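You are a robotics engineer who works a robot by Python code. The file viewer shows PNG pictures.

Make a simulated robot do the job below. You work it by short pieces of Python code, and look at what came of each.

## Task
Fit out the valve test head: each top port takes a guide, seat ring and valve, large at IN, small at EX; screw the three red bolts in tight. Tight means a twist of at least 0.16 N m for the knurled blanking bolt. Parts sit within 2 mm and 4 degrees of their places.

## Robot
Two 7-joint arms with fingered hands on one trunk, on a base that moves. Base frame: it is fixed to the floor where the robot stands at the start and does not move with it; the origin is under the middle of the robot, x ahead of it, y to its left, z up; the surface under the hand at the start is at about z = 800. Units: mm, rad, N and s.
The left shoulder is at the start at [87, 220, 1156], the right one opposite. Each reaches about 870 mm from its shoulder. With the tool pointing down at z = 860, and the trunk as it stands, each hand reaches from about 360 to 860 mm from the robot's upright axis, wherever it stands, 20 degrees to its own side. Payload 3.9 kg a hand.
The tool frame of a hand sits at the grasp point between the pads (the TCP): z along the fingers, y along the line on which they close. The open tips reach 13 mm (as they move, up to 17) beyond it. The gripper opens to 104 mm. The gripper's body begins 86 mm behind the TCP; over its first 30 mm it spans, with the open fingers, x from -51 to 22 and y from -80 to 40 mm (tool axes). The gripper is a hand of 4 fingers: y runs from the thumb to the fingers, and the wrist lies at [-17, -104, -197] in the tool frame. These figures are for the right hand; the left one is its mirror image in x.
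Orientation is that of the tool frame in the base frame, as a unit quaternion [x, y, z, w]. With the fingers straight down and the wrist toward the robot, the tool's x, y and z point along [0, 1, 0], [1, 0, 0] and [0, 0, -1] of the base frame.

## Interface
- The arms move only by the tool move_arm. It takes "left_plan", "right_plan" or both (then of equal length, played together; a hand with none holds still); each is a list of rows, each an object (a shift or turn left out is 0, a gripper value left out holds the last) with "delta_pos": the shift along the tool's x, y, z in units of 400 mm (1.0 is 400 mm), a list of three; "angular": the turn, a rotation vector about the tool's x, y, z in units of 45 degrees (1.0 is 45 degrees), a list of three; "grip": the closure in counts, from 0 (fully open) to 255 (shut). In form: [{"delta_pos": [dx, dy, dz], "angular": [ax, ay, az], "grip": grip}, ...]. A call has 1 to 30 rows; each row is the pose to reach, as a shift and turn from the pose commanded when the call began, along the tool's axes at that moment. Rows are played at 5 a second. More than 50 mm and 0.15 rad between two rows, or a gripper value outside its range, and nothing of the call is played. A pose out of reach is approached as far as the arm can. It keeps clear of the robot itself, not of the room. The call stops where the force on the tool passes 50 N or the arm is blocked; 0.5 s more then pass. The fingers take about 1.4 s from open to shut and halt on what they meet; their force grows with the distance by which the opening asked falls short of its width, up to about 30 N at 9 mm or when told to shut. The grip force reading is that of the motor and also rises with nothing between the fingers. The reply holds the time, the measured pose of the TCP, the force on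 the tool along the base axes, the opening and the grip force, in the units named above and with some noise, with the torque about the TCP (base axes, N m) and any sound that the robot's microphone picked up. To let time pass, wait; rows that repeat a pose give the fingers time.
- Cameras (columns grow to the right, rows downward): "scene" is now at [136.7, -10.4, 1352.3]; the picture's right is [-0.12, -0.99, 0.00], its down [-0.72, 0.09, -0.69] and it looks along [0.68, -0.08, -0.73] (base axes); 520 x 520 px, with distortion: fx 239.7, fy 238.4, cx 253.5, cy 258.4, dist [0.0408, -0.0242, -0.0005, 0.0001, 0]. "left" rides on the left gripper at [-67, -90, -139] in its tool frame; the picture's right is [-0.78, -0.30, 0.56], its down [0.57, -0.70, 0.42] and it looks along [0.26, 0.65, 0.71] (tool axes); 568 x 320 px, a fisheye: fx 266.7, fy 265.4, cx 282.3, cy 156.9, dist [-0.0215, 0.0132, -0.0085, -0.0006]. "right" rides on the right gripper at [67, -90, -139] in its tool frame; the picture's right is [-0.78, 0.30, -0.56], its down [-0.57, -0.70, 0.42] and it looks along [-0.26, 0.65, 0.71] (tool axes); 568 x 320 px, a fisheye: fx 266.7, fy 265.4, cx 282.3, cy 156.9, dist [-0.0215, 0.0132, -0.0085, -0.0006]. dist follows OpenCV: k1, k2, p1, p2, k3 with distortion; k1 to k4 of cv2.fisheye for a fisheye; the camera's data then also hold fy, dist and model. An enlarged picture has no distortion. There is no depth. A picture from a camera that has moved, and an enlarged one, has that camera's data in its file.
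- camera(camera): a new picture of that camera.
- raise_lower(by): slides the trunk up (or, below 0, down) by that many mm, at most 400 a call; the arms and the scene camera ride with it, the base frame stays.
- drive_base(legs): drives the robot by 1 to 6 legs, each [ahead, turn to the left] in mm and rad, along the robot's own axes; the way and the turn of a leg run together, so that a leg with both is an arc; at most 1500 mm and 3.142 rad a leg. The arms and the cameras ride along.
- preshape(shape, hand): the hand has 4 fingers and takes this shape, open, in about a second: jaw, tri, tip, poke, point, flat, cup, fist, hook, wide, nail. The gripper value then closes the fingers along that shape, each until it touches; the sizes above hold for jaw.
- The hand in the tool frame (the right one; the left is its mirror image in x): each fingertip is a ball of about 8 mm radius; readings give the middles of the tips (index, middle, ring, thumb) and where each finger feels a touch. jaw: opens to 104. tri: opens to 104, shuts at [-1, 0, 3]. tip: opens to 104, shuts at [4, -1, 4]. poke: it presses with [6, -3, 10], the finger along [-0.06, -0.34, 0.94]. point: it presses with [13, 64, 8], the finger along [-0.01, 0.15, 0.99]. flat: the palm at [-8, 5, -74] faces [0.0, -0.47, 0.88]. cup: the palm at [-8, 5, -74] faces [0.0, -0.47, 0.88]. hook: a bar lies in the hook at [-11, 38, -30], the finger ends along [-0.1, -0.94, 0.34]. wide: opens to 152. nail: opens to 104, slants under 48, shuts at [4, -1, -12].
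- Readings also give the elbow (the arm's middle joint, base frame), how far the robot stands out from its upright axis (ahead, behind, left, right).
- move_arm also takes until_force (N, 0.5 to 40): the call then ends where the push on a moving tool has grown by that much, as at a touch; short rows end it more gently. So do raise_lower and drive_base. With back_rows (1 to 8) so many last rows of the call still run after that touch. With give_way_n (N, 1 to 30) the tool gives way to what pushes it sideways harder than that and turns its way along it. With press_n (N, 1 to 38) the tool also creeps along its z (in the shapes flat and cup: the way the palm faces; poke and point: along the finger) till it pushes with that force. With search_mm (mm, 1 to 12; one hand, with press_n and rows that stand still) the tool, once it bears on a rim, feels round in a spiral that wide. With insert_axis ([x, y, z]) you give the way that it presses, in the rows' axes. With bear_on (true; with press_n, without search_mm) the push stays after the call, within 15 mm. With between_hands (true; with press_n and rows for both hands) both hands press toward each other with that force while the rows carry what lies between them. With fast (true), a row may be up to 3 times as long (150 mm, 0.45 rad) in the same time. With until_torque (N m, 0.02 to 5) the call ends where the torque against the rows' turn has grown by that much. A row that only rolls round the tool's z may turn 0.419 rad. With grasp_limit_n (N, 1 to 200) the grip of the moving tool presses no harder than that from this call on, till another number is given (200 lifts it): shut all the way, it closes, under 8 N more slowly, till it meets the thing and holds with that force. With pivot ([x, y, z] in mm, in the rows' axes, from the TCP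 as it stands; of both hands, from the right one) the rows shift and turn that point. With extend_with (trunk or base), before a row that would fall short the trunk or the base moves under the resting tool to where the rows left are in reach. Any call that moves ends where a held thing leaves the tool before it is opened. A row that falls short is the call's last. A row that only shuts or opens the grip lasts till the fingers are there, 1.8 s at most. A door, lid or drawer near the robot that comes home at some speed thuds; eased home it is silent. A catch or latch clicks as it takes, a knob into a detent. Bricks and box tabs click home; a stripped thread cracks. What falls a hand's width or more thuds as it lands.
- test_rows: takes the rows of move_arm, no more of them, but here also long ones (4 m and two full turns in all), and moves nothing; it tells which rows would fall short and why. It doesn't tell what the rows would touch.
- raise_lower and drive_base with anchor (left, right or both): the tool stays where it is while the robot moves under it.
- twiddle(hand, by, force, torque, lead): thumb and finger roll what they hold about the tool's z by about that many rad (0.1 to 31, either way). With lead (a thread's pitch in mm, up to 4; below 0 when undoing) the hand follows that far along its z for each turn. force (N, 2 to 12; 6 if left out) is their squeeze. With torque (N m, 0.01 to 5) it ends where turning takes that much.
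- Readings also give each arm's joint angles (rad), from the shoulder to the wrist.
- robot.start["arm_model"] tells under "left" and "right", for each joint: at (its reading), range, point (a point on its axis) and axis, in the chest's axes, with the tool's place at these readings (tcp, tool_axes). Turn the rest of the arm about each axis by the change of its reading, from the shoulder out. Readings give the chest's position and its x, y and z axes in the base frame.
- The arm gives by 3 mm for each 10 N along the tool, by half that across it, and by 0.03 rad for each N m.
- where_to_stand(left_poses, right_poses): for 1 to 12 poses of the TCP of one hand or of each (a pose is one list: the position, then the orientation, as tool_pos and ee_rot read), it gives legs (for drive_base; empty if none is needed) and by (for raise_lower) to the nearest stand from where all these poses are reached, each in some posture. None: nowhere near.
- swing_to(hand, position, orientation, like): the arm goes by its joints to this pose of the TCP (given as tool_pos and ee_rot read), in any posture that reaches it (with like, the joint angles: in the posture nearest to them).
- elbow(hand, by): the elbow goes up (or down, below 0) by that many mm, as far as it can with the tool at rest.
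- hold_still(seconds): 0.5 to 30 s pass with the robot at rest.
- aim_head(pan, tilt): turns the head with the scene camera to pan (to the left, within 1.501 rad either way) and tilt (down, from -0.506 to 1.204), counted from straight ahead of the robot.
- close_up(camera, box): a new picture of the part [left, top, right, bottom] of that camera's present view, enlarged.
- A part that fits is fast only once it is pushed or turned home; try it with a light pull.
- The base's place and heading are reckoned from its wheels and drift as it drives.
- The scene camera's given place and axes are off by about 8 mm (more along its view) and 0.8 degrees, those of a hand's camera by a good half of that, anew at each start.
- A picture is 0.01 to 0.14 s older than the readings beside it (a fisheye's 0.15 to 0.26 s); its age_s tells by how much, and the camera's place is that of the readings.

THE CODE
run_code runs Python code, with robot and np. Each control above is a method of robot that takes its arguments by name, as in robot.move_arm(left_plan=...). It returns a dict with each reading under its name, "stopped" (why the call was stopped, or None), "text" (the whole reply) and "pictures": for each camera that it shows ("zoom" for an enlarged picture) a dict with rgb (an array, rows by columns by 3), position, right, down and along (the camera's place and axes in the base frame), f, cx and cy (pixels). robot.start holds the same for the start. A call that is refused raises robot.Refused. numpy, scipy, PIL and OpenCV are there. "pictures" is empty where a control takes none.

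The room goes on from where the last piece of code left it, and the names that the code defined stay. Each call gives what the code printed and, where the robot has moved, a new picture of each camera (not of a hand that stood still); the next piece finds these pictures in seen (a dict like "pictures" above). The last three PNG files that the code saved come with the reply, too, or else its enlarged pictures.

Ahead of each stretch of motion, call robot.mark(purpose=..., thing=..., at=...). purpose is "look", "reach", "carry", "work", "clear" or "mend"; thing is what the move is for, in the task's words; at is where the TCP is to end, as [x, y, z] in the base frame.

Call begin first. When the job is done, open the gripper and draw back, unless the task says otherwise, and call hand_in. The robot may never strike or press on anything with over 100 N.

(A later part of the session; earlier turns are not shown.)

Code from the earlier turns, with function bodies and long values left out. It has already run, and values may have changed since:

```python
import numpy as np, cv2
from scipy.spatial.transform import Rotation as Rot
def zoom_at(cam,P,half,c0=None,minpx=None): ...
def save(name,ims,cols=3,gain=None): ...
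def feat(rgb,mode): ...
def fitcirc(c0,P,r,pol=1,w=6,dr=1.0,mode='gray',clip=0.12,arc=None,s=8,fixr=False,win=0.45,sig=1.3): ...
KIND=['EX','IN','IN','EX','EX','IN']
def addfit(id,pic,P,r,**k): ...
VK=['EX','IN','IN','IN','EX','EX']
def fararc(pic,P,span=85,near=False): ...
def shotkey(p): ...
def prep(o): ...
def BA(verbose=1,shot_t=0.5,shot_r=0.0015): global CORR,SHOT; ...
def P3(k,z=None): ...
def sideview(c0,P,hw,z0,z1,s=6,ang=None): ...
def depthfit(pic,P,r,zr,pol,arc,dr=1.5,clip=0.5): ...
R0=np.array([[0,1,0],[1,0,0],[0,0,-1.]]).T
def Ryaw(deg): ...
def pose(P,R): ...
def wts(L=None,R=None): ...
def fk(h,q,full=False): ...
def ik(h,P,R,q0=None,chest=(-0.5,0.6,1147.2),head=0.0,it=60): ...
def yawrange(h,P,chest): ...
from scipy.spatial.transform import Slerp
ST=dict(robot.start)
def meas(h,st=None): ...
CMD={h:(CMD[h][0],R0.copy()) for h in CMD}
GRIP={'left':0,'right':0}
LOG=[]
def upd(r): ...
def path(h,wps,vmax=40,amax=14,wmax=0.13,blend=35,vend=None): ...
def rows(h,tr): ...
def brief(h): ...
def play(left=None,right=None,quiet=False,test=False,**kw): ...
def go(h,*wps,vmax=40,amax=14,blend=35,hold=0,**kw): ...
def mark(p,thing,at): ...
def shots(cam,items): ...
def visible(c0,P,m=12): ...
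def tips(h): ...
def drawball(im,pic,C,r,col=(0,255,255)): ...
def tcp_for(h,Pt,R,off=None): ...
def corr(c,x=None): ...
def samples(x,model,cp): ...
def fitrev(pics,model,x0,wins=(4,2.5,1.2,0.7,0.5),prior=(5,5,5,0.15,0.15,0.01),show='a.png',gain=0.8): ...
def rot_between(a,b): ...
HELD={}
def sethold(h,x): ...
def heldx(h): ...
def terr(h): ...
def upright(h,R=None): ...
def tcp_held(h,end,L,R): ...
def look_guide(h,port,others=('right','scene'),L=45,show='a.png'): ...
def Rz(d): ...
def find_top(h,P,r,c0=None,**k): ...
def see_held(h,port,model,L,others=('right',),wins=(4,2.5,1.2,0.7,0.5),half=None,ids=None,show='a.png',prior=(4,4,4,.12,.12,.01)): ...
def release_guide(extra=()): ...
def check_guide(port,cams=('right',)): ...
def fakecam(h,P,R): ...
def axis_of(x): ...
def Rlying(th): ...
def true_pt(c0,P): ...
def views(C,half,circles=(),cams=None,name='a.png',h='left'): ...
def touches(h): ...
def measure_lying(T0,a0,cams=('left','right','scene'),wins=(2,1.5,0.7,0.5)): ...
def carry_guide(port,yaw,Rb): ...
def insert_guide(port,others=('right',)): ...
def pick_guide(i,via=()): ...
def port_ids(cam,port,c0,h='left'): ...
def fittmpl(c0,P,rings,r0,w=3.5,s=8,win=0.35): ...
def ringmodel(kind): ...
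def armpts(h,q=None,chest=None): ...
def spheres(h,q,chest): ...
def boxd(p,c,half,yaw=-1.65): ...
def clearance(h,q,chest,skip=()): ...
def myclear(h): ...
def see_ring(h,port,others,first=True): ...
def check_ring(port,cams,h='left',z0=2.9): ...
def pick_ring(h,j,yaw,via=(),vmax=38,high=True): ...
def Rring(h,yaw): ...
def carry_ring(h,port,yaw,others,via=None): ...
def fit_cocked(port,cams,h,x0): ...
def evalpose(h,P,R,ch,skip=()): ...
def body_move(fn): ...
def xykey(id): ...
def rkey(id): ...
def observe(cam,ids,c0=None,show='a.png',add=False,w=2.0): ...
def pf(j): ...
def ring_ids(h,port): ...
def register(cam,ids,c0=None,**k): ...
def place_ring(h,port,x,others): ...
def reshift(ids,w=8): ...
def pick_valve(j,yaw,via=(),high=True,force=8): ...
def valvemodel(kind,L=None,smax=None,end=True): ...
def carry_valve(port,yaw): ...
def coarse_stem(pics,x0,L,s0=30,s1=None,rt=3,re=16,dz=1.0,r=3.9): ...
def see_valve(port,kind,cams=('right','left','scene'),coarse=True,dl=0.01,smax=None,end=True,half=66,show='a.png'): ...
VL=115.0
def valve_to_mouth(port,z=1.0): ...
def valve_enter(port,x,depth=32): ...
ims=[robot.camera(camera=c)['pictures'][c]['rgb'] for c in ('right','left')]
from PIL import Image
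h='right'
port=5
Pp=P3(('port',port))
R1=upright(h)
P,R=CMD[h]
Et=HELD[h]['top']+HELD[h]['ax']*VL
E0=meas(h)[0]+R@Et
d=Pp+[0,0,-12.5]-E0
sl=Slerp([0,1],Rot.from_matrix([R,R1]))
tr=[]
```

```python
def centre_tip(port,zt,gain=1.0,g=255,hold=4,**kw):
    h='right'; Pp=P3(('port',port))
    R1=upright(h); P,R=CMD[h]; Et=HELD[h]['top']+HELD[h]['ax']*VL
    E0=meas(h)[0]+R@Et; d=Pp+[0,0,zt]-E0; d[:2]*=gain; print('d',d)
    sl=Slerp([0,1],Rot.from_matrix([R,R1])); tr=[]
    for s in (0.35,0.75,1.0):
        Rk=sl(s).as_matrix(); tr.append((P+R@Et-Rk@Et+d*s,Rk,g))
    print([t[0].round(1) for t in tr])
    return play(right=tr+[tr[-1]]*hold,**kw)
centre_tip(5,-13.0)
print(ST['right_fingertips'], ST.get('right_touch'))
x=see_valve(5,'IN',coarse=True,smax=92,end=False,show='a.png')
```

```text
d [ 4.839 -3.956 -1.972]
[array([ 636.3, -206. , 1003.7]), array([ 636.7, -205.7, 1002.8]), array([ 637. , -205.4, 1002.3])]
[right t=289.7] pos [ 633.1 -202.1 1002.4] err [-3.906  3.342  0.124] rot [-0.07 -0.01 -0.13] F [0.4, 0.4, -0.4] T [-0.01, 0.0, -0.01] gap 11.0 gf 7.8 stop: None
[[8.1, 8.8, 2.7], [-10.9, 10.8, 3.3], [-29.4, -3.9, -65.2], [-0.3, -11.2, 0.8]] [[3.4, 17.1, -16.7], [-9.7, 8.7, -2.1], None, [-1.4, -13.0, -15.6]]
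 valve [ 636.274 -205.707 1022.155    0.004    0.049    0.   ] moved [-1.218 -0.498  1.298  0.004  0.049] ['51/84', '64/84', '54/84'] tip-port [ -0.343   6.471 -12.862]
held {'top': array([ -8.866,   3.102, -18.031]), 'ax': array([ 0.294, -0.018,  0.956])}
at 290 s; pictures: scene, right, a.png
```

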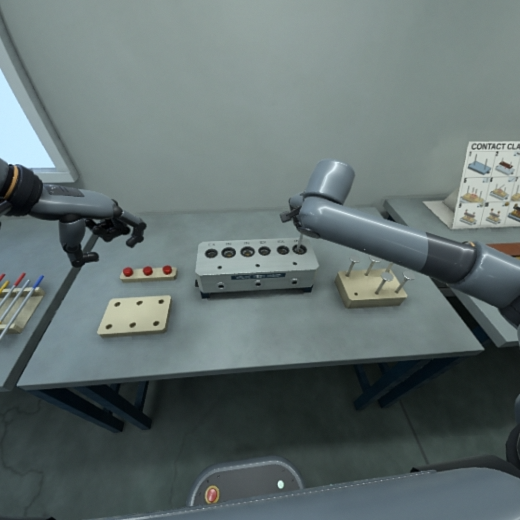

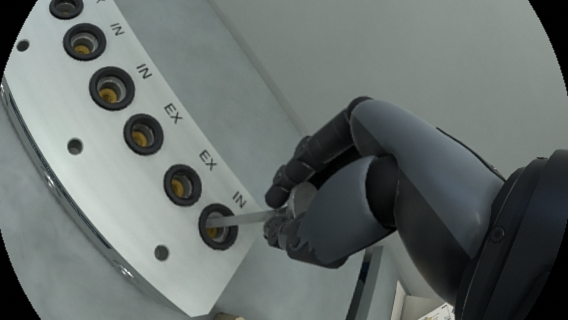

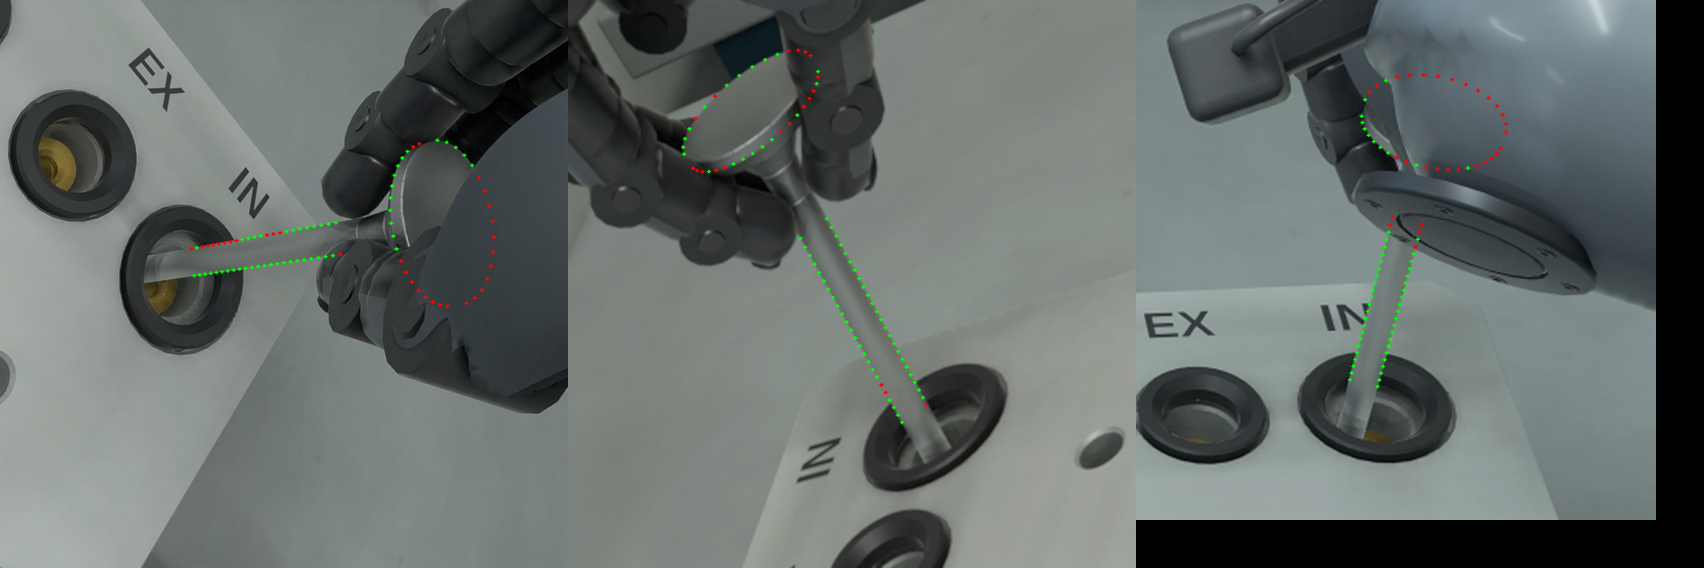

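```python
P,R=CMD[h]
tr=[(P+[0.2,-0.3,1.5],R,214),(P+[0.4,-0.6,3.5],R,214),(P+[0.5,-0.8,5],R,214)]
play(right=tr+[tr[-1]]*5)
print(ST['right_fingertips'], ST.get('right_touch'))
x=see_valve(5,'IN',coarse=True,smax=88,end=False,show='a.png')
```

```text
[right t=291.8] pos [ 633.9 -202.3 1007.6] err [-3.606  3.942  0.324] rot [-0.    0.08 -0.14] F [0.1, -0.7, -0.7] T [-0.04, 0.01, 0.01] gap 17.4 gf 0.1 stop: None
[[7.9, 11.4, 2.9], [-11.4, 14.8, 2.8], [-29.4, -3.9, -65.2], [0.3, -13.1, 1.1]] [None, [-10.5, 14.0, -4.8], None, [-3.4, -12.6, -14.7]]
 valve [ 637.412 -207.619 1028.044    0.013    0.016    0.   ] moved [ 0.338 -1.712  0.689  0.008 -0.033] ['46/84', '70/84', '53/84'] tip-port [ 1.766  0.824 -7.085]
held {'top': array([-10.726,   3.164, -18.262]), 'ax': array([ 0.262, -0.015,  0.965])}
at 292 s; pictures: scene, right, a.png
```

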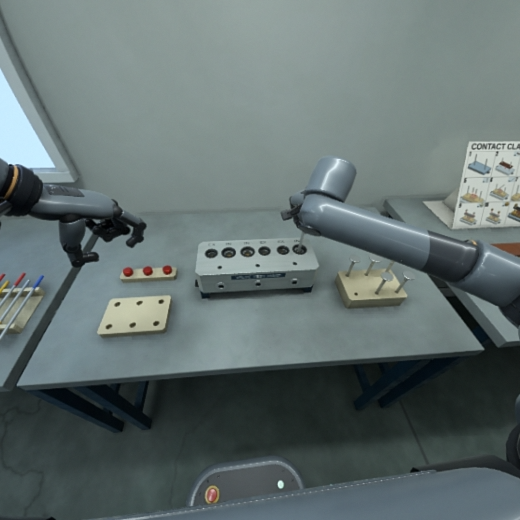

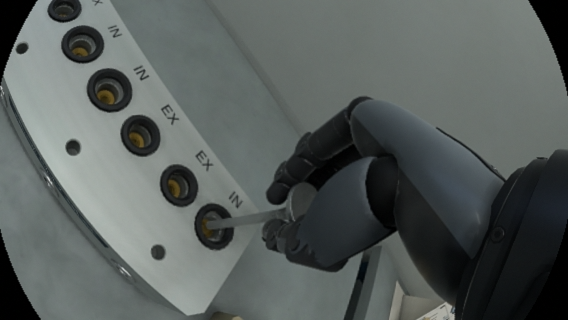

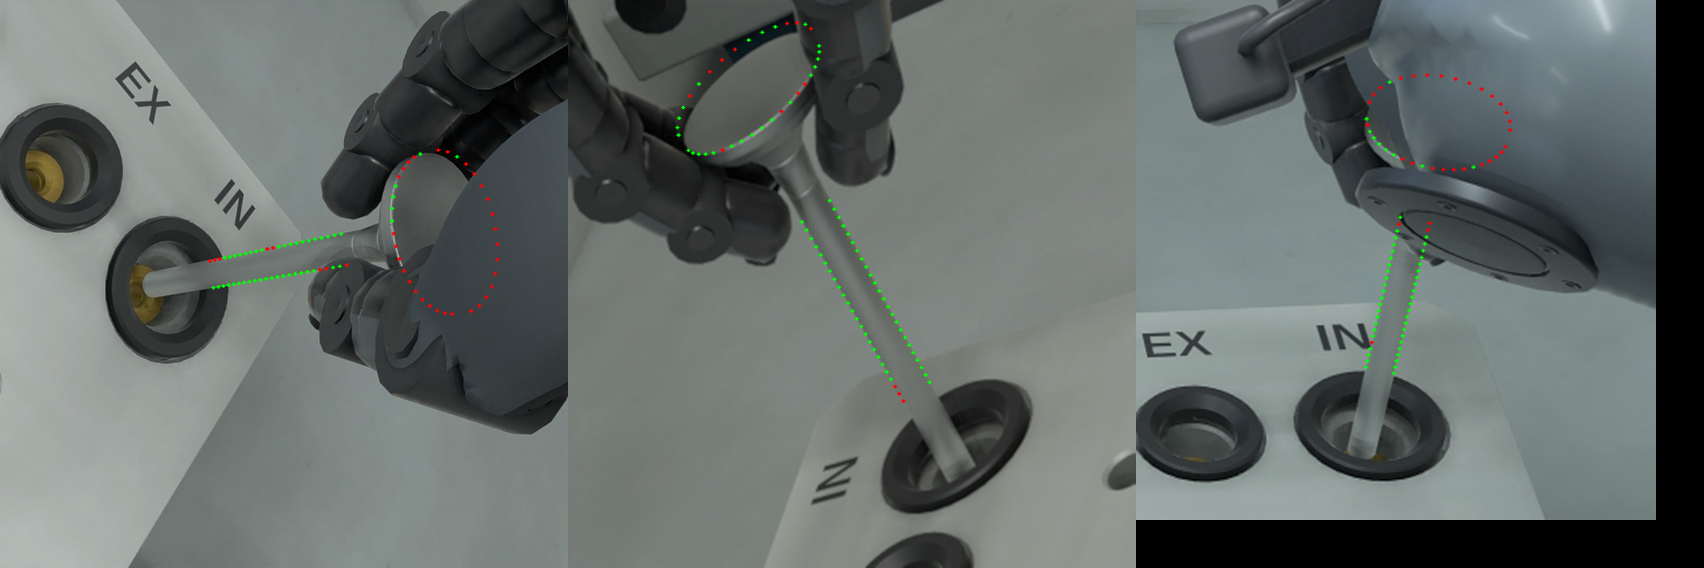

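```python
HELD[h]['top']=HELD[h]['top']+HELD[h]['ax']*2.6
x=see_valve(5,'IN',coarse=False,smax=None,end=True,show='a.png')
```

```text
valve [ 637.472 -207.556 1024.841    0.009    0.019    0.   ] moved [ 0.027  0.021 -0.603 -0.003  0.003] ['56/94', '66/94', '59/94'] tip-port [  1.45    1.194 -10.287]
held {'top': array([ -9.878,   3.137, -15.172]), 'ax': array([ 0.265, -0.018,  0.964])}
at 292 s; pictures: a.png
```

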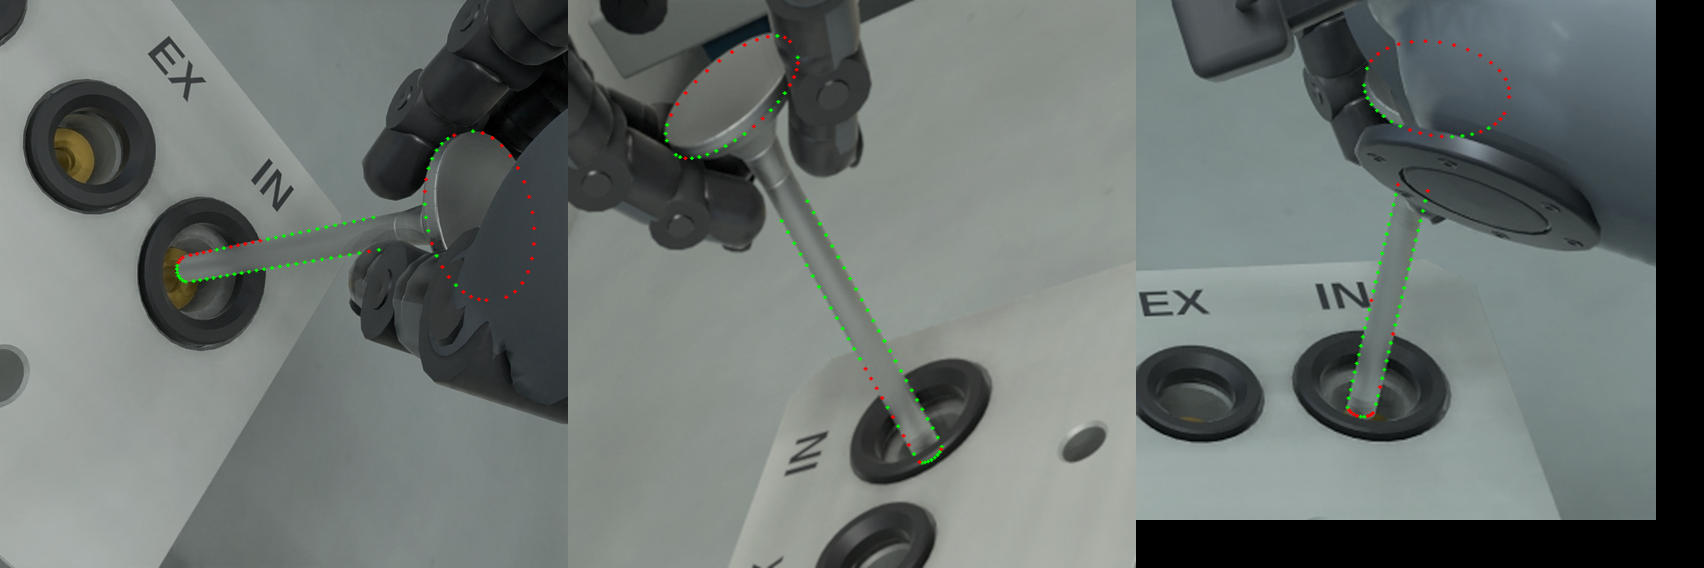

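```python
P,R=CMD[h]; Pp=P3(('port',5))
mark('carry','large valve',meas(h)[0]+[-1,-1,-82])
c=np.array([-0.9,-0.7,0])
tr=[(P+c+[0,0,-z],R,214) for z in (2,4.5,7,9,11,13)]
play(right=tr+[tr[-1]]*3)
print(ST['right_fingertips'], ST.get('right_touch'))
x=see_valve(5,'IN',coarse=True,smax=88,end=False,show='a.png')
```

```text
[right t=293.6] pos [ 633.4 -204.7  994.8] err [-3.206  2.242  0.524] rot [-0.    0.08 -0.14] F [-0.9, 0.3, -1.4] T [-0.02, 0.02, 0.0] gap 17.3 gf 0.0 stop: None
[[7.9, 11.4, 2.9], [-10.5, 12.8, 4.0], [-29.4, -3.9, -65.2], [0.3, -14.0, 1.3]] [None, [-10.8, 13.1, -5.5], None, [-3.3, -14.1, -14.8]]
 valve [ 637.117 -209.044 1012.826    0.005    0.016    0.   ] moved [ 0.145  0.912  0.785 -0.005 -0.003] ['45/84', '72/84', '52/84'] tip-port [  0.566  -0.647 -22.312]
held {'top': array([ -9.225,   3.459, -16.141]), 'ax': array([ 0.263, -0.023,  0.964])}
at 294 s; pictures: scene, right, a.png
```

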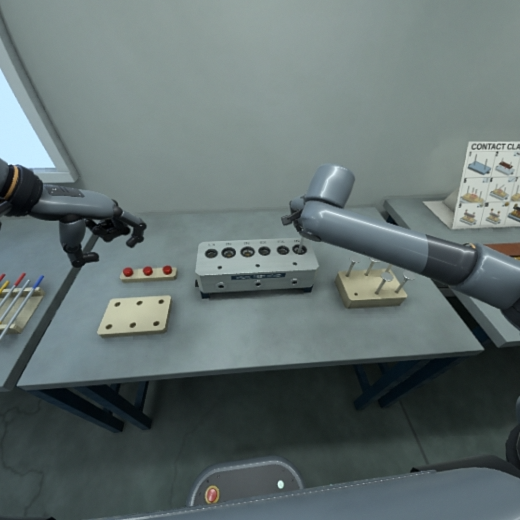

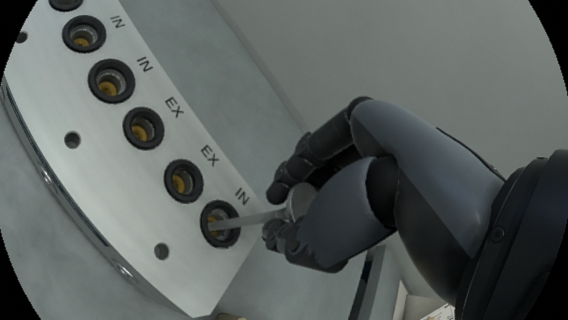

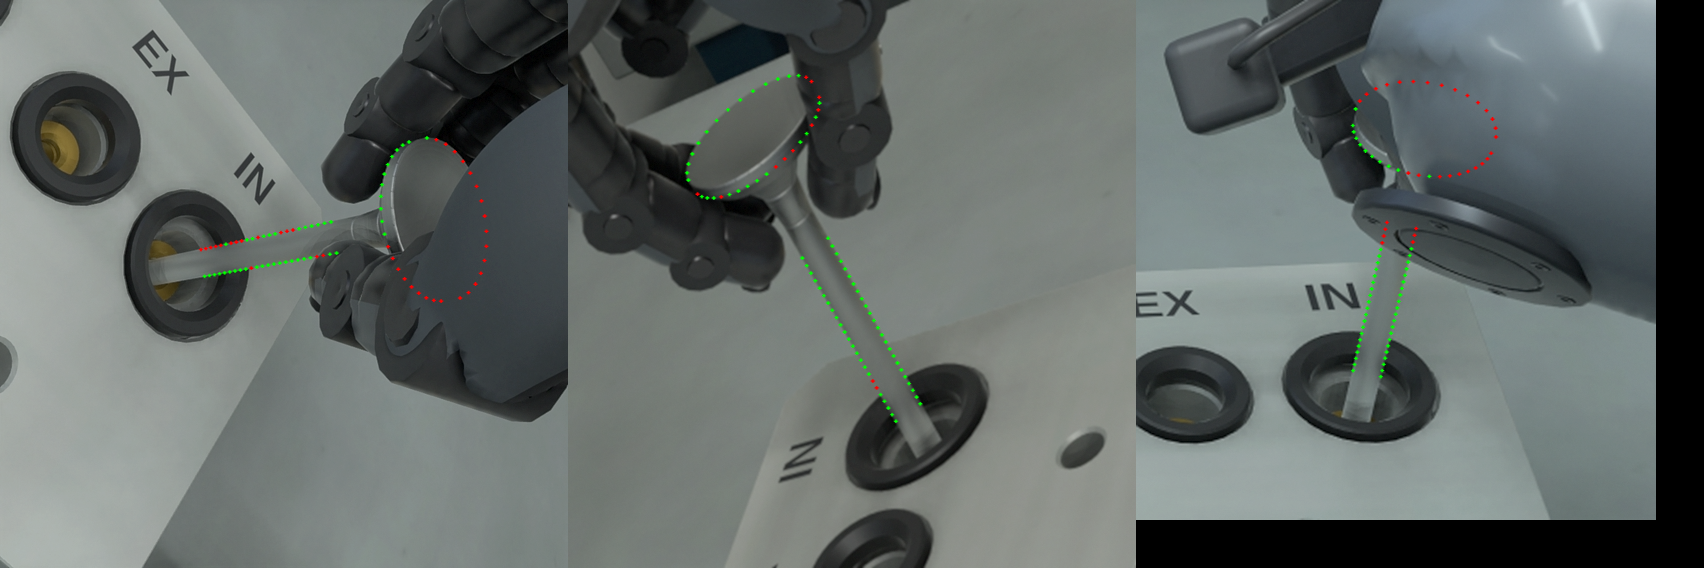

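```python
P,R=CMD[h]
c=np.array([0,1.0,0])
tr=[(P+c*min(1,z/8)+[0,0,-z],R,214) for z in (3,7,11,15)]
play(right=tr+[tr[-1]]*2)
print(ST['right_fingertips'], ST.get('right_touch'))
x=see_valve(5,'IN',coarse=False,smax=72,end=False,show='a.png')
```

```text
[right t=295.2] pos [ 633.7 -202.7  980. ] err [-2.906  3.242  0.724] rot [-0.    0.08 -0.14] F [0.4, 0.5, -0.5] T [0.01, 0.0, -0.03] gap 16.5 gf 0.0 stop: None
[[7.9, 11.4, 2.9], [-10.3, 14.2, 1.4], [-29.4, -3.9, -65.2], [0.6, -13.0, 1.3]] [None, [-11.5, 12.0, -4.6], None, [-3.3, -13.0, -15.3]]
 valve [ 637.495 -206.476  997.724    0.004   -0.005    0.   ] moved [ 0.078  0.568 -0.301 -0.001 -0.02 ] ['46/84', '72/84', '38/84'] tip-port [  0.881  -0.42  -37.426]
held {'top': array([ -8.62 ,   3.624, -15.98 ]), 'ax': array([ 0.244, -0.027,  0.969])}
at 295 s; pictures: scene, right, a.png
```

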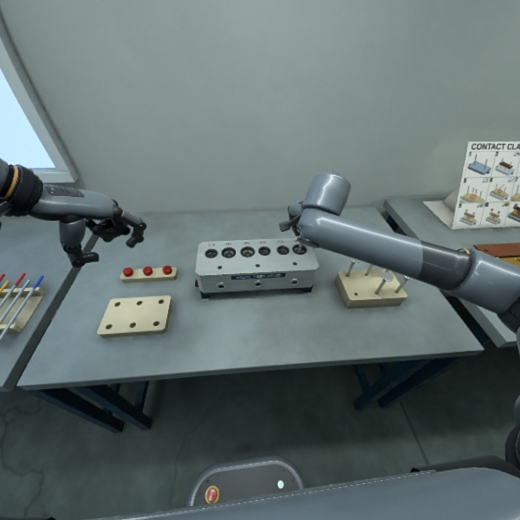

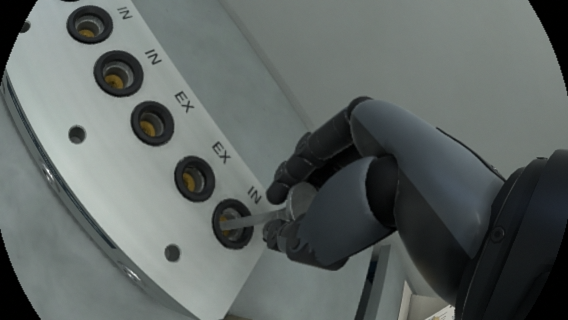

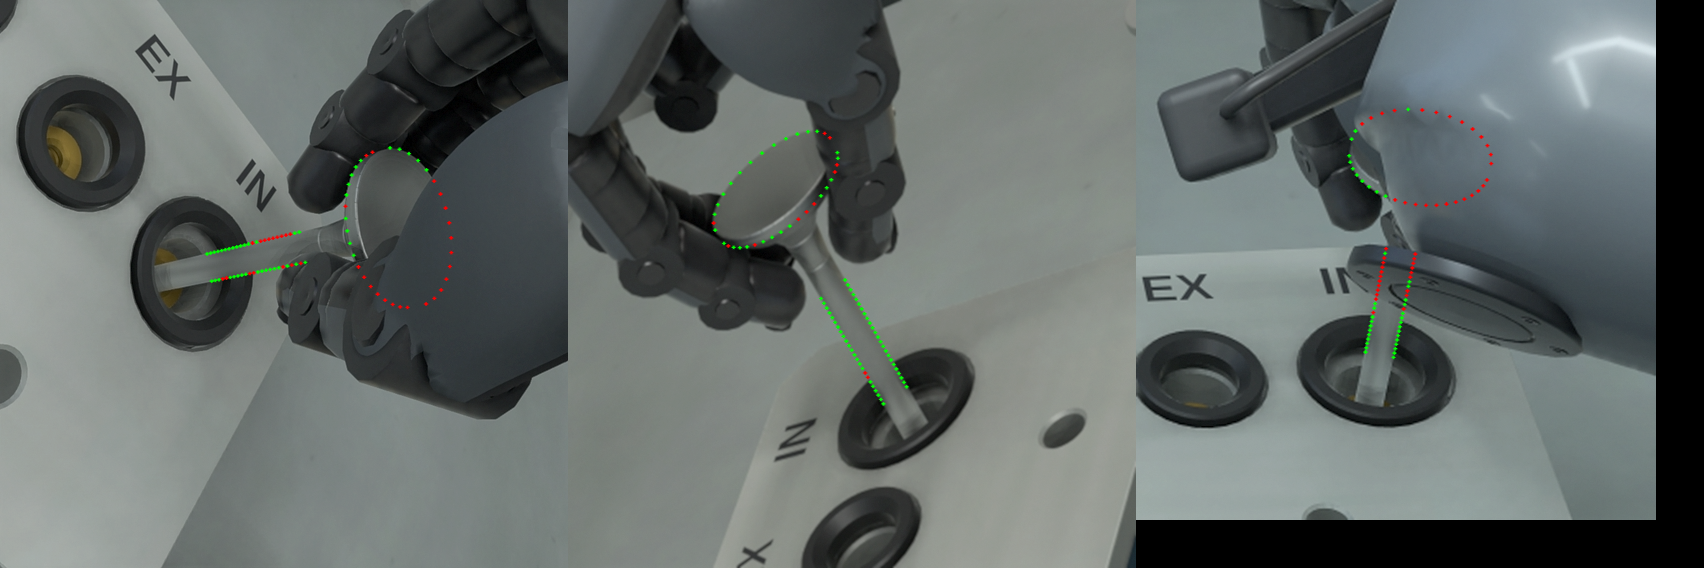

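```python
P,R=CMD[h]; z0=meas(h)[0][2]; D=z0-940.5
tr=[(P+[0.5*s,0,-D*s],R,g) for s,g in ((0.12,214),(0.32,214),(0.54,214),(0.74,205),(0.89,190),(0.97,172),(1,155),(1,140),(1,126))]
play(right=tr+[tr[-1]]*3)
print(ST['right_fingertips'], ST.get('right_touch'), ST.get('sound'))
print(ST['text'][-600:])
Pp=P3(('port',5)); ims=[]
for c in ('right','left','scene'):
    ims.append(zoom_at(c,Pp+[0,0,8],45)['rgb'])
save('a.png',ims)
```

```text
[right t=298.2] pos [ 632.9 -201.9  940.6] err [-4.206  4.042  0.824] rot [-0.07 -0.01 -0.13] F [-0.4, -0.3, 0.2] T [-0.02, 0.01, -0.01] gap 52.1 gf 0.0 stop: None
[[10.2, 34.2, 3.2], [-11.0, 33.5, 3.7], [-29.0, -6.7, -53.5], [-0.5, -35.0, 3.1]] [None, [-11.5, 12.0, -4.6], None, [-3.3, -13.0, -15.3]] None
r_gap: 52.1
right_finger_force: 0.0
right_shape: tri
right_fingertips: [[10.2, 34.2, 3.2], [-11.0, 33.5, 3.7], [-29.0, -6.7, -53.5], [-0.5, -35.0, 3.1]]
right_joint angles: [0.792, 1.025, -0.951, 1.937, 0.555, -1.264, 0.855]
right_elbow: [269.8, -433.8, 1111.2]
right joints allow a turn about the tool's z of: [1.222, -3.665]
trunk travel left (down, up): [-653.0, 287.0]
robot x, y, heading: [8.3, -1.1, -0.001]
stands out: [696.0, 235.0, 534.0, 504.0]
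chest position: [5.9, -1.7, 1201.5]
chest axes: [[1.0, -0.0008, -0.0002], [0.0008, 1.0, 0.0], [0.0002, 0.0, 1.0]]
head pan, tilt: [-0.119, 0.815]
at 298 s; pictures: scene, right, a.png
```

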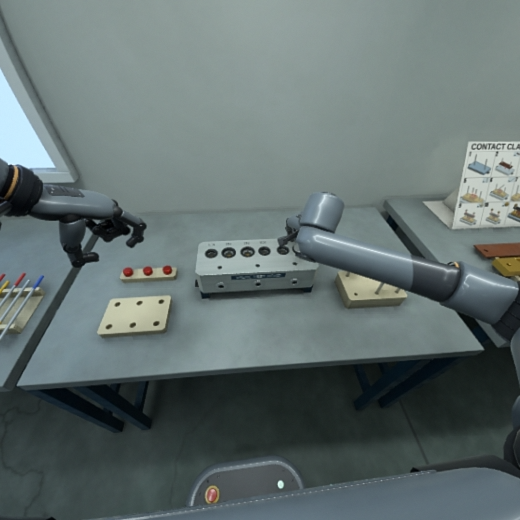

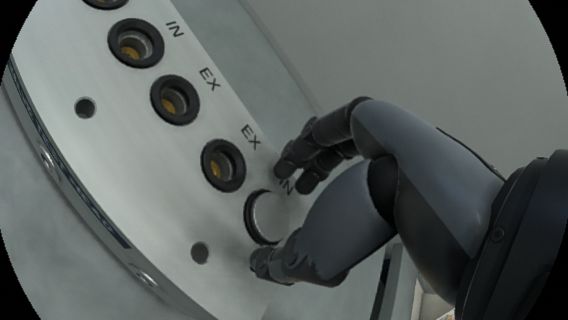

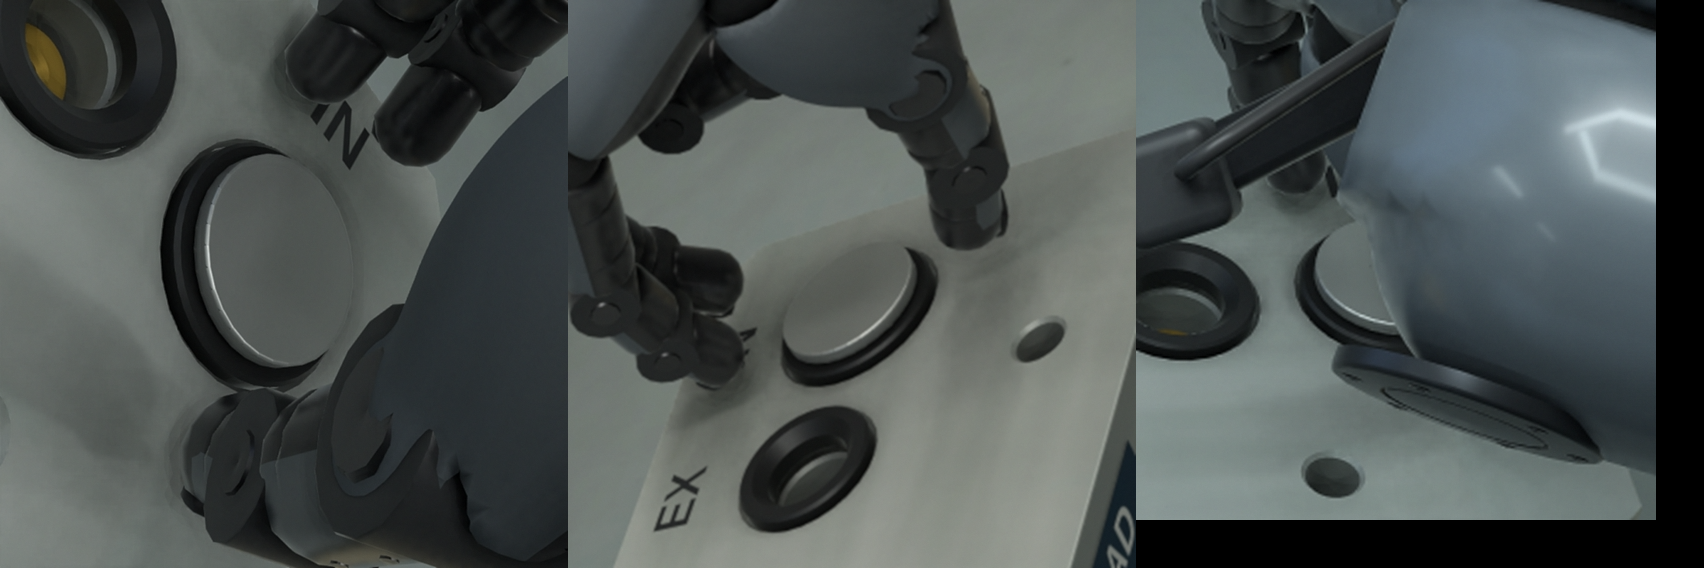

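```python
def see_seated(port,cams=('right','left'),show='a.png',z0=7.0):
    kind=KIND[port]; ro=18.0 if kind=='IN' else 15.0; ids=ring_ids('right',port); Pp=P3(('port',port)); pics=[]
    for c in cams:
        k=register(c,ids[c],verbose=False); pics.append(zoom_at(c,Pp+[0,0,5],30,k))
    M=valvemodel(kind)[:2]
    x,sd,stats,_=fitrev(pics,M,np.r_[Pp+[0,0,z0],0,0,0],wins=(1.5,1.0,0.6,0.4),prior=(3,3,3,.05,.05,.01),show=show)
    print('seated',port,x[:3]-Pp,'slope',x[3:5],stats); return x
see_seated(5)
print(Rot.from_matrix(CMD['right'][1]@R0.T).as_euler('xyz',degrees=True))
print([P3(('valve',j)) for j in range(6)])
```

```text
seated 5 [0.031 0.105 6.669] slope [ 0.015 -0.013] ['36/36', '26/36']
[-14.421  -1.717   9.834]
[array([ 583.334, -354.927,  920.874]), array([ 581.492, -414.96 ,  920.874]), array([ 579.769, -474.968,  920.874]), array([ 513.458, -352.776,  920.874]), array([ 511.596, -412.762,  920.874]), array([ 509.652, -472.68 ,  920.874])]
at 298 s; pictures: a.png
```

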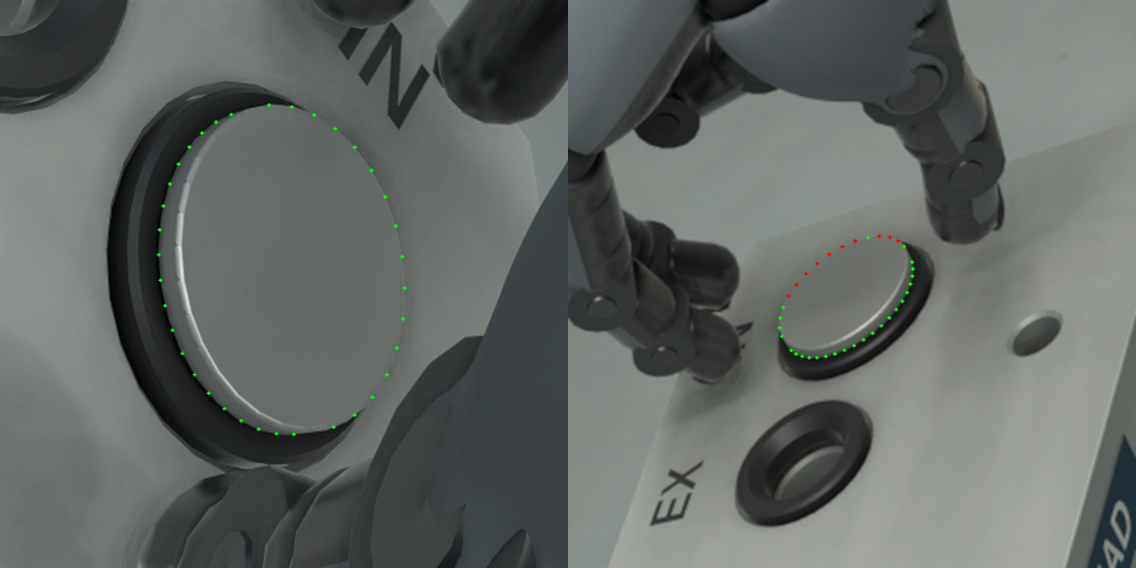

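```python
print(type(LOG),len(LOG))
seen_=set()
for r in LOG:
    for hh in ('left','right'):
        if r.get(hh+'_shape')=='tri':
            g=[v for k,v in r.items() if k.startswith(hh) and k.endswith('gap')]
            key=(hh,str(r[hh+'_fingertips']))
            if key in seen_: continue
            seen_.add(key); t=np.array(r[hh+'_fingertips'])
            print(hh,r.get('time'),g,r.get(hh+'_finger_force'),t[0],t[1],t[3],'ydist',round((t[0,1]+t[1,1])/2-t[3,1],1))
```

```text
<class 'list'> 138
left None [93.6] 0.1 [-11.8  58.8   3.6] [11.8 53.2  4.2] [ -0.6 -59.4   1.4] ydist 115.4
left None [37.8] 0.1 [-8.8 26.   4.2] [11.3 26.8  3.2] [  0.5 -27.3   2.5] ydist 53.7
left None [6.0] 10.3 [-7.7  9.2  4.2] [11.   9.8  3.1] [ -0.2 -11.8   2.1] ydist 21.3
left None [5.8] 9.8 [-7.7  9.2  4.2] [11.2  8.8  4.6] [ -0.2 -10.7   2.1] ydist 19.7
left None [5.7] 10.1 [-7.7  9.2  4.2] [10.4  9.8  4. ] [ -0.2 -10.7   2.1] ydist 20.2
left None [32.9] 0.0 [-8.4 25.3  4. ] [10.7 24.3  4.7] [  0.4 -25.7   1.9] ydist 50.5
left None [35.4] 0.0 [-8.8 26.5  3.5] [11.4 25.1  3.7] [ -0.3 -26.8   2.6] ydist 52.6
left None [6.9] 7.8 [-8.   8.3  3.8] [11.1  7.9  3. ] [  0.2 -13.1   1.5] ydist 21.2
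left None [7.0] 9.8 [-7.9  9.7  3.1] [10.3  8.1  3. ] [  0.2 -11.6   1.8] ydist 20.5
left None [7.0] 10.0 [-7.9  9.7  3.1] [11.2  7.9  3.9] [  0.2 -11.6   1.8] ydist 20.4
left None [33.3] 0.0 [-9.6 25.3  3.9] [11.3 23.8  4.5] [ -0.4 -26.1   3.3] ydist 50.7
left None [34.2] 0.0 [-8.5 26.5  4.2] [10.5 25.   4. ] [  0.  -26.6   2.9] ydist 52.4
left None [5.2] 7.6 [-8.1  7.8  3.6] [11.   9.3  4. ] [  0.1 -12.    3.3] ydist 20.6
left None [3.1] 10.7 [-7.3  6.8  4.1] [11.   9.3  4. ] [  0.  -11.2   3.8] ydist 19.2
left None [3.1] 10.3 [-7.1  8.4  4.1] [11.   9.3  4. ] [  0.  -11.2   3.8] ydist 20.0
left None [34.7] 0.1 [-9.1 24.6  4.7] [10.8 24.9  3.9] [  0.2 -26.8   3. ] ydist 51.6
right None [95.9] 0.0 [11.4 59.   3.1] [-10.8  55.7   4.9] [  0.3 -58.1   1.9] ydist 115.4
right None [48.2] 0.0 [10.4 31.6  4.7] [-11.   31.8   4.5] [ -0.1 -33.1   2.7] ydist 64.8
right None [27.7] 7.4 [ 9.2 19.7  4. ] [-10.7  22.3   4.1] [  0.6 -24.5   3.6] ydist 45.5
right None [27.8] 7.5 [ 9.2 19.7  4. ] [-10.7  22.3   4.1] [  0.6 -24.5   3.6] ydist 45.5
right None [28.8] 8.3 [ 9.2 19.7  4. ] [-10.7  22.3   4.1] [  1.1 -24.3   1.6] ydist 45.3
right None [28.7] 7.4 [ 7.8 18.6  3.8] [-10.7  22.3   4.1] [  0.1 -23.5   1.1] ydist 44.0
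right None [14.7] 7.4 [ 8.3 11.1  3.5] [-10.4  12.1   2.2] [  1.1 -11.6   1.2] ydist 23.2
right None [10.5] 8.2 [7.8 9.7 4.1] [-10.9  10.8   3.3] [ -0.4 -12.    2.2] ydist 22.2
right None [11.0] 7.8 [8.1 8.8 2.7] [-10.9  10.8   3.3] [ -0.3 -11.2   0.8] ydist 21.0
right None [17.4] 0.1 [ 7.9 11.4  2.9] [-11.4  14.8   2.8] [  0.3 -13.1   1.1] ydist 26.2
right None [17.3] 0.0 [ 7.9 11.4  2.9] [-10.5  12.8   4. ] [  0.3 -14.    1.3] ydist 26.1
right None [16.5] 0.0 [ 7.9 11.4  2.9] [-10.3  14.2   1.4] [  0.6 -13.    1.3] ydist 25.8
right None [52.1] 0.0 [10.2 34.2  3.2] [-11.   33.5   3.7] [ -0.5 -35.    3.1] ydist 68.8
at 298 s; pictures: none, as the robot has not moved
```

```python
VCC=np.array([-2.0,1.0,-14.0])   # head top in the tool frame when the cradle closes
GO={'IN':133,'EX':149}; GC={'IN':197,'EX':211}
def vname(k): return ('large' if k=='IN' else 'small')+' valve'
def to_valve(j,yaw):
    h='right'; Vp=P3(('valve',j)); R=Ryaw(yaw); g=GO[VK[j]]; P0,Rn=CMD[h]
    tgt=Vp-R@VCC; mark('reach',vname(VK[j]),tgt); e=terr(h)*[0.7,0.7,0]
    tr=path(h,[(P0+[0,0,45],Rn,GRIP[h]),(tgt+[0,0,85]-e,R,g),(tgt+[0,0,38]-e,R,g)],vmax=40,amax=12,blend=35)
    t=play(right=tr,test=True); assert 'every row is in reach' in t, t
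    play(right=tr+[tr[-1]]*3); assert not ST['stopped']
    f=observe(h,[('valve',j)],w=6,show='b.png')[0]; assert f['n']>35
    d=f['P']-(meas(h)[0]+R@VCC); print('aim',d,ST['right_fingertips']); assert np.hypot(*d[:2])<8
    return f,d
def cradle(j,f,d):
    h='right'; P,R=CMD[h]; P=P+d; g0=GO[VK[j]]; g1=GC[VK[j]]
    tr=[(P+[0,0,z],R,g0+(g1-g0)*s) for z,s in ((33,0),(25,0),(17,0),(10,0),(5,0.25),(1.5,0.55),(0,0.85),(0,1),(0,1),(0,1))]
    play(right=tr); print('at',meas(h)[0]+R@VCC-f['P'],ST['right_fingertips'],ST.get('right_touch'))
VALVED={5}
f,d=to_valve(4,-15)
```

```text
[right t=301.3] pos [ 509.9 -410.7  944.1] err [-4.192  2.701 -0.774] rot [0.25 0.05 0.14] F [0.1, -0.4, -0.2] T [-0.01, 0.02, 0.0] gap 43.8 gf 0.0 stop: None
right ('valve', 4) d [-0.54 -1.32] dr -0.06 n 59
aim [  0.709  -1.187 -37.226] [[9.1, 29.6, 4.6], [-11.1, 29.2, 4.1], [-29.0, -6.7, -53.5], [-0.5, -29.5, 3.3]]
at 301 s; pictures: scene, right, b.png
```

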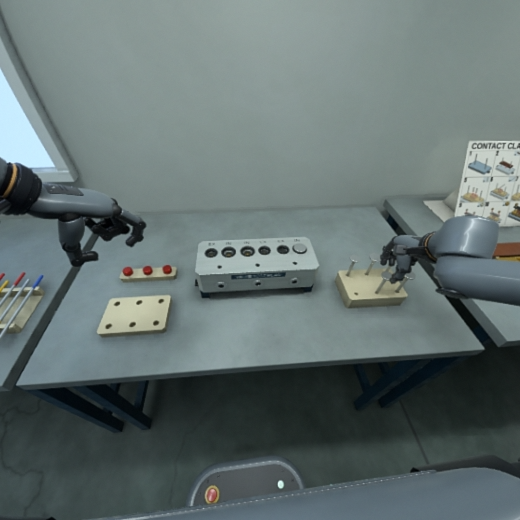

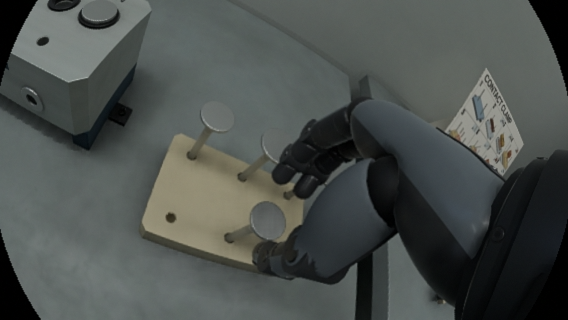

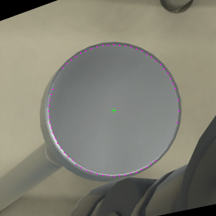

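```python
cradle(4,f,d)
Vp=f['P']; ims=[zoom_at(c,Vp+[0,0,-20],50)['rgb'] for c in ('right','scene')]
save('a.png',ims,gain=0.8)
```

```text
[right t=304.6] pos [ 511.9 -412.8  907.5] err [-2.901  1.788 -0.148] rot [0.25 0.05 0.21] F [0.0, -0.2, 0.2] T [0.0, 0.01, 0.01] gap 16.9 gf 0.0 stop: None
at [ 1.291 -0.913  0.626] [[7.8, 17.0, 3.6], [-11.2, 17.5, 3.3], [-29.0, -6.7, -53.5], [0.1, -18.7, 3.4]] [None, [-11.5, 12.0, -4.6], None, [-3.3, -13.0, -15.3]]
at 305 s; pictures: scene, right, a.png
```

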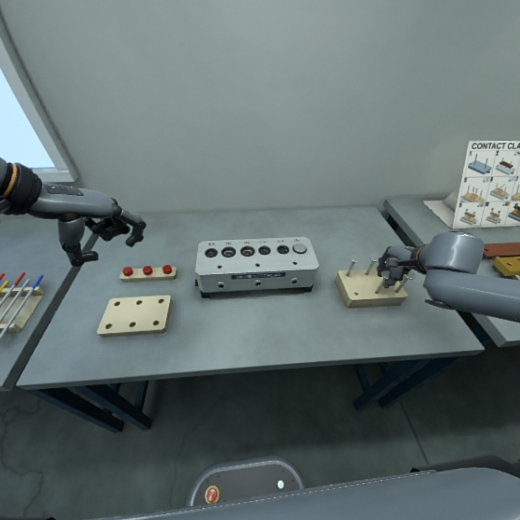

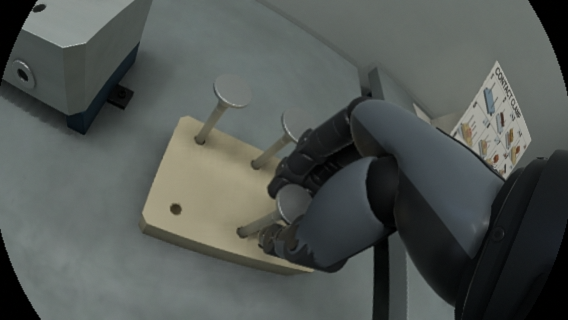

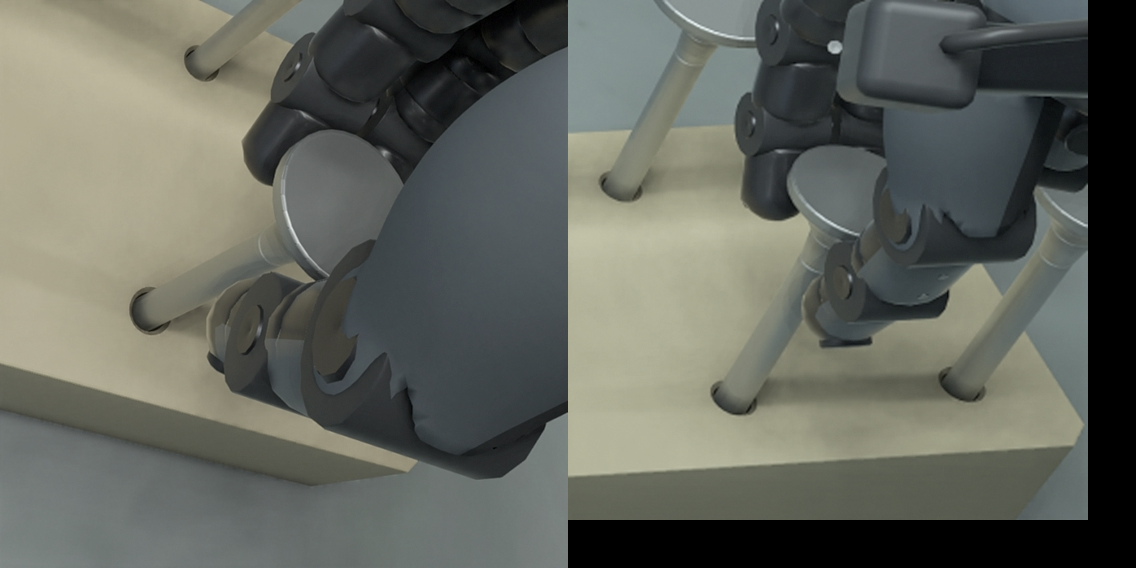

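```python
P,R=CMD[h]; g=GRIP[h]
mark('carry','small valve',P3(('port',4))+[0,0,20])
tr=[(P+[-0.4,0.3,z],R,g) for z in (2,5,9,15,22,27,29)]
play(right=tr+[tr[-1]]*2)
print(ST['right_fingertips'],ST.get('right_touch'))
HELD[h]=dict(top=np.array([-2,0.5,-9.]),ax=np.array([0,0,1.]))
def see_own(kind,cams=('right','scene'),smax=None,end=True,coarse=False,show='a.png',wins=(3,2,1.2,0.7,0.5)):
    h='right'; x0=heldx(h); Lv=smax or VL
    pics=[zoom_at(c,x0[:3]+axis_of(x0)*Lv*0.52,66) for c in cams]
    x1=coarse_stem(pics,x0,VL,s1=smax) if coarse else x0
    x,sd,stats,_=fitrev(pics,valvemodel(kind,smax=smax,end=end),x1,wins=wins,prior=(3,3,3,.05,.05,0.01),show=show)
    print(' valve',x,'moved',(x-x0)[:5],stats); return x
x=see_own('EX',smax=95,end=False)
```

```text
[right t=306.5] pos [ 512.2 -409.5  936.1] err [-2.201  4.788 -0.548] rot [0.25 0.05 0.21] F [0.0, 0.5, -1.4] T [0.03, 0.0, -0.01] gap 19.7 gf 0.1 stop: None
[[7.8, 17.0, 3.6], [-11.2, 17.5, 3.3], [-29.0, -6.7, -53.5], [0.1, -18.1, 2.9]] [None, [-9.1, 12.2, -1.0], None, [-0.9, -12.0, -4.9]]
 valve [ 511.986 -412.031  945.393    0.01    -0.02     0.   ] moved [-0.179 -0.47   0.293  0.01  -0.02 ] ['52/84', '62/84']
at 307 s; pictures: scene, right, a.png
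```

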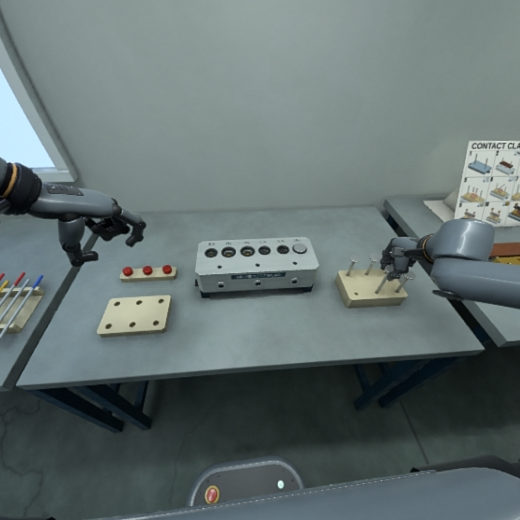

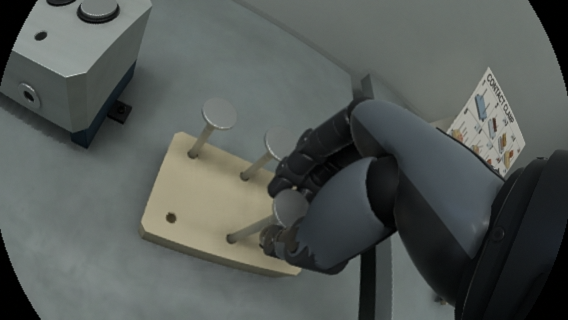

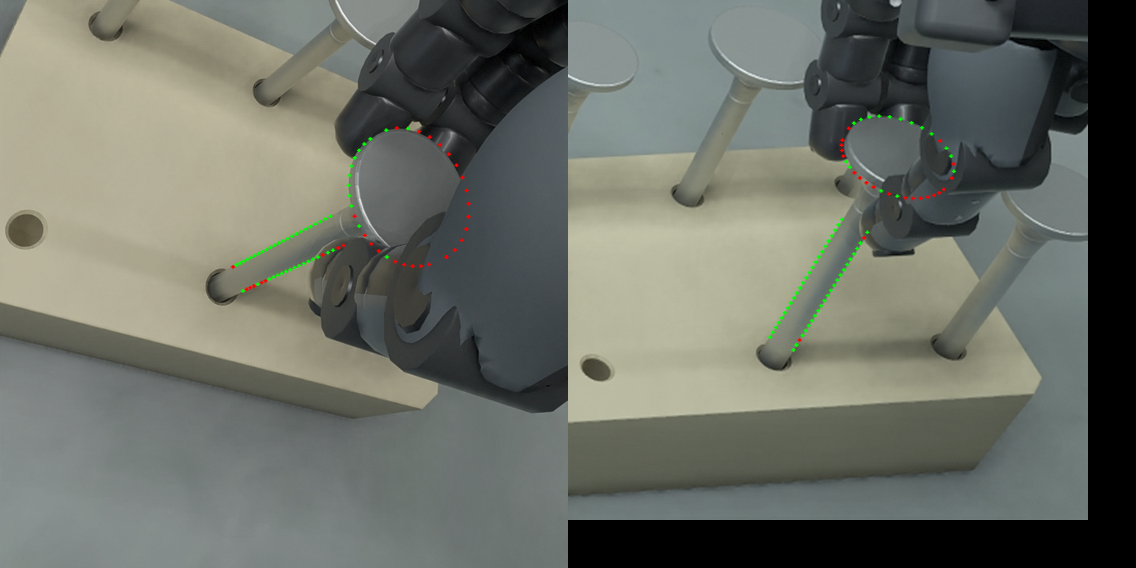

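```python
HELD[h]=dict(top=np.array([-2.3,0.5,-9.3]),ax=np.array([0,0,1.]))
def carry_hang(port,yaw,zt=9,first=()):
    h='right'; Pp=P3(('port',port)); Pn,Rn=CMD[h]; R=Ryaw(yaw); g=GRIP[h]; HELD[h]['ax']=np.array([0,0,1.])
    hov=tcp_held(h,Pp+[0,0,zt],VL,R)-terr(h)*[0.8,0.8,0]
    mark('carry',vname(KIND[port]),Pp+[0,0,18])
    d=hov-Pn; d[2]=0; u=d/np.linalg.norm(d)
    tr=path(h,[(np.r_[Pn[:2],hov[2]+16],),(hov-u*28+[0,0,14],R),(hov,R)],vmax=30,amax=6,blend=26)
    t=play(right=tr,test=True); assert 'every row is in reach' in t, t
    r=play(right=tr+[tr[-1]]*4); print(r.get(h+'_touch')); assert not r['stopped']
_ring_ids0=ring_ids
def ring_ids(h,port):
    ids=_ring_ids0(h,port)
    return {c:[k for k in v if not(k[0]=='seat' and k[1] in VALVED)] for c,v in ids.items()}
carry_hang(4,10)
x=see_valve(4,'EX')
```

```text
[right t=311.3] pos [ 636.7 -154.2 1036.9] err [-2.838  4.07   2.047] rot [0.07 0.09 0.14] F [-0.1, 0.5, -1.0] T [-0.01, 0.01, 0.0] gap 14.1 gf 0.2 stop: None
[None, [-9.3, 10.1, -0.7], None, [-0.5, -12.0, -7.9]]
 valve [ 639.717 -157.909 1048.662   -0.045   -0.012    0.   ] moved [ 2.125 -1.53   2.462 -0.045 -0.012] ['61/94', '78/94', '65/94'] tip-port [-4.089 -2.667 13.632]
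held {'top': array([ -4.176,   2.327, -11.762]), 'ax': array([-0.004, -0.046,  0.999])}
at 311 s; pictures: scene, right, a.png
```

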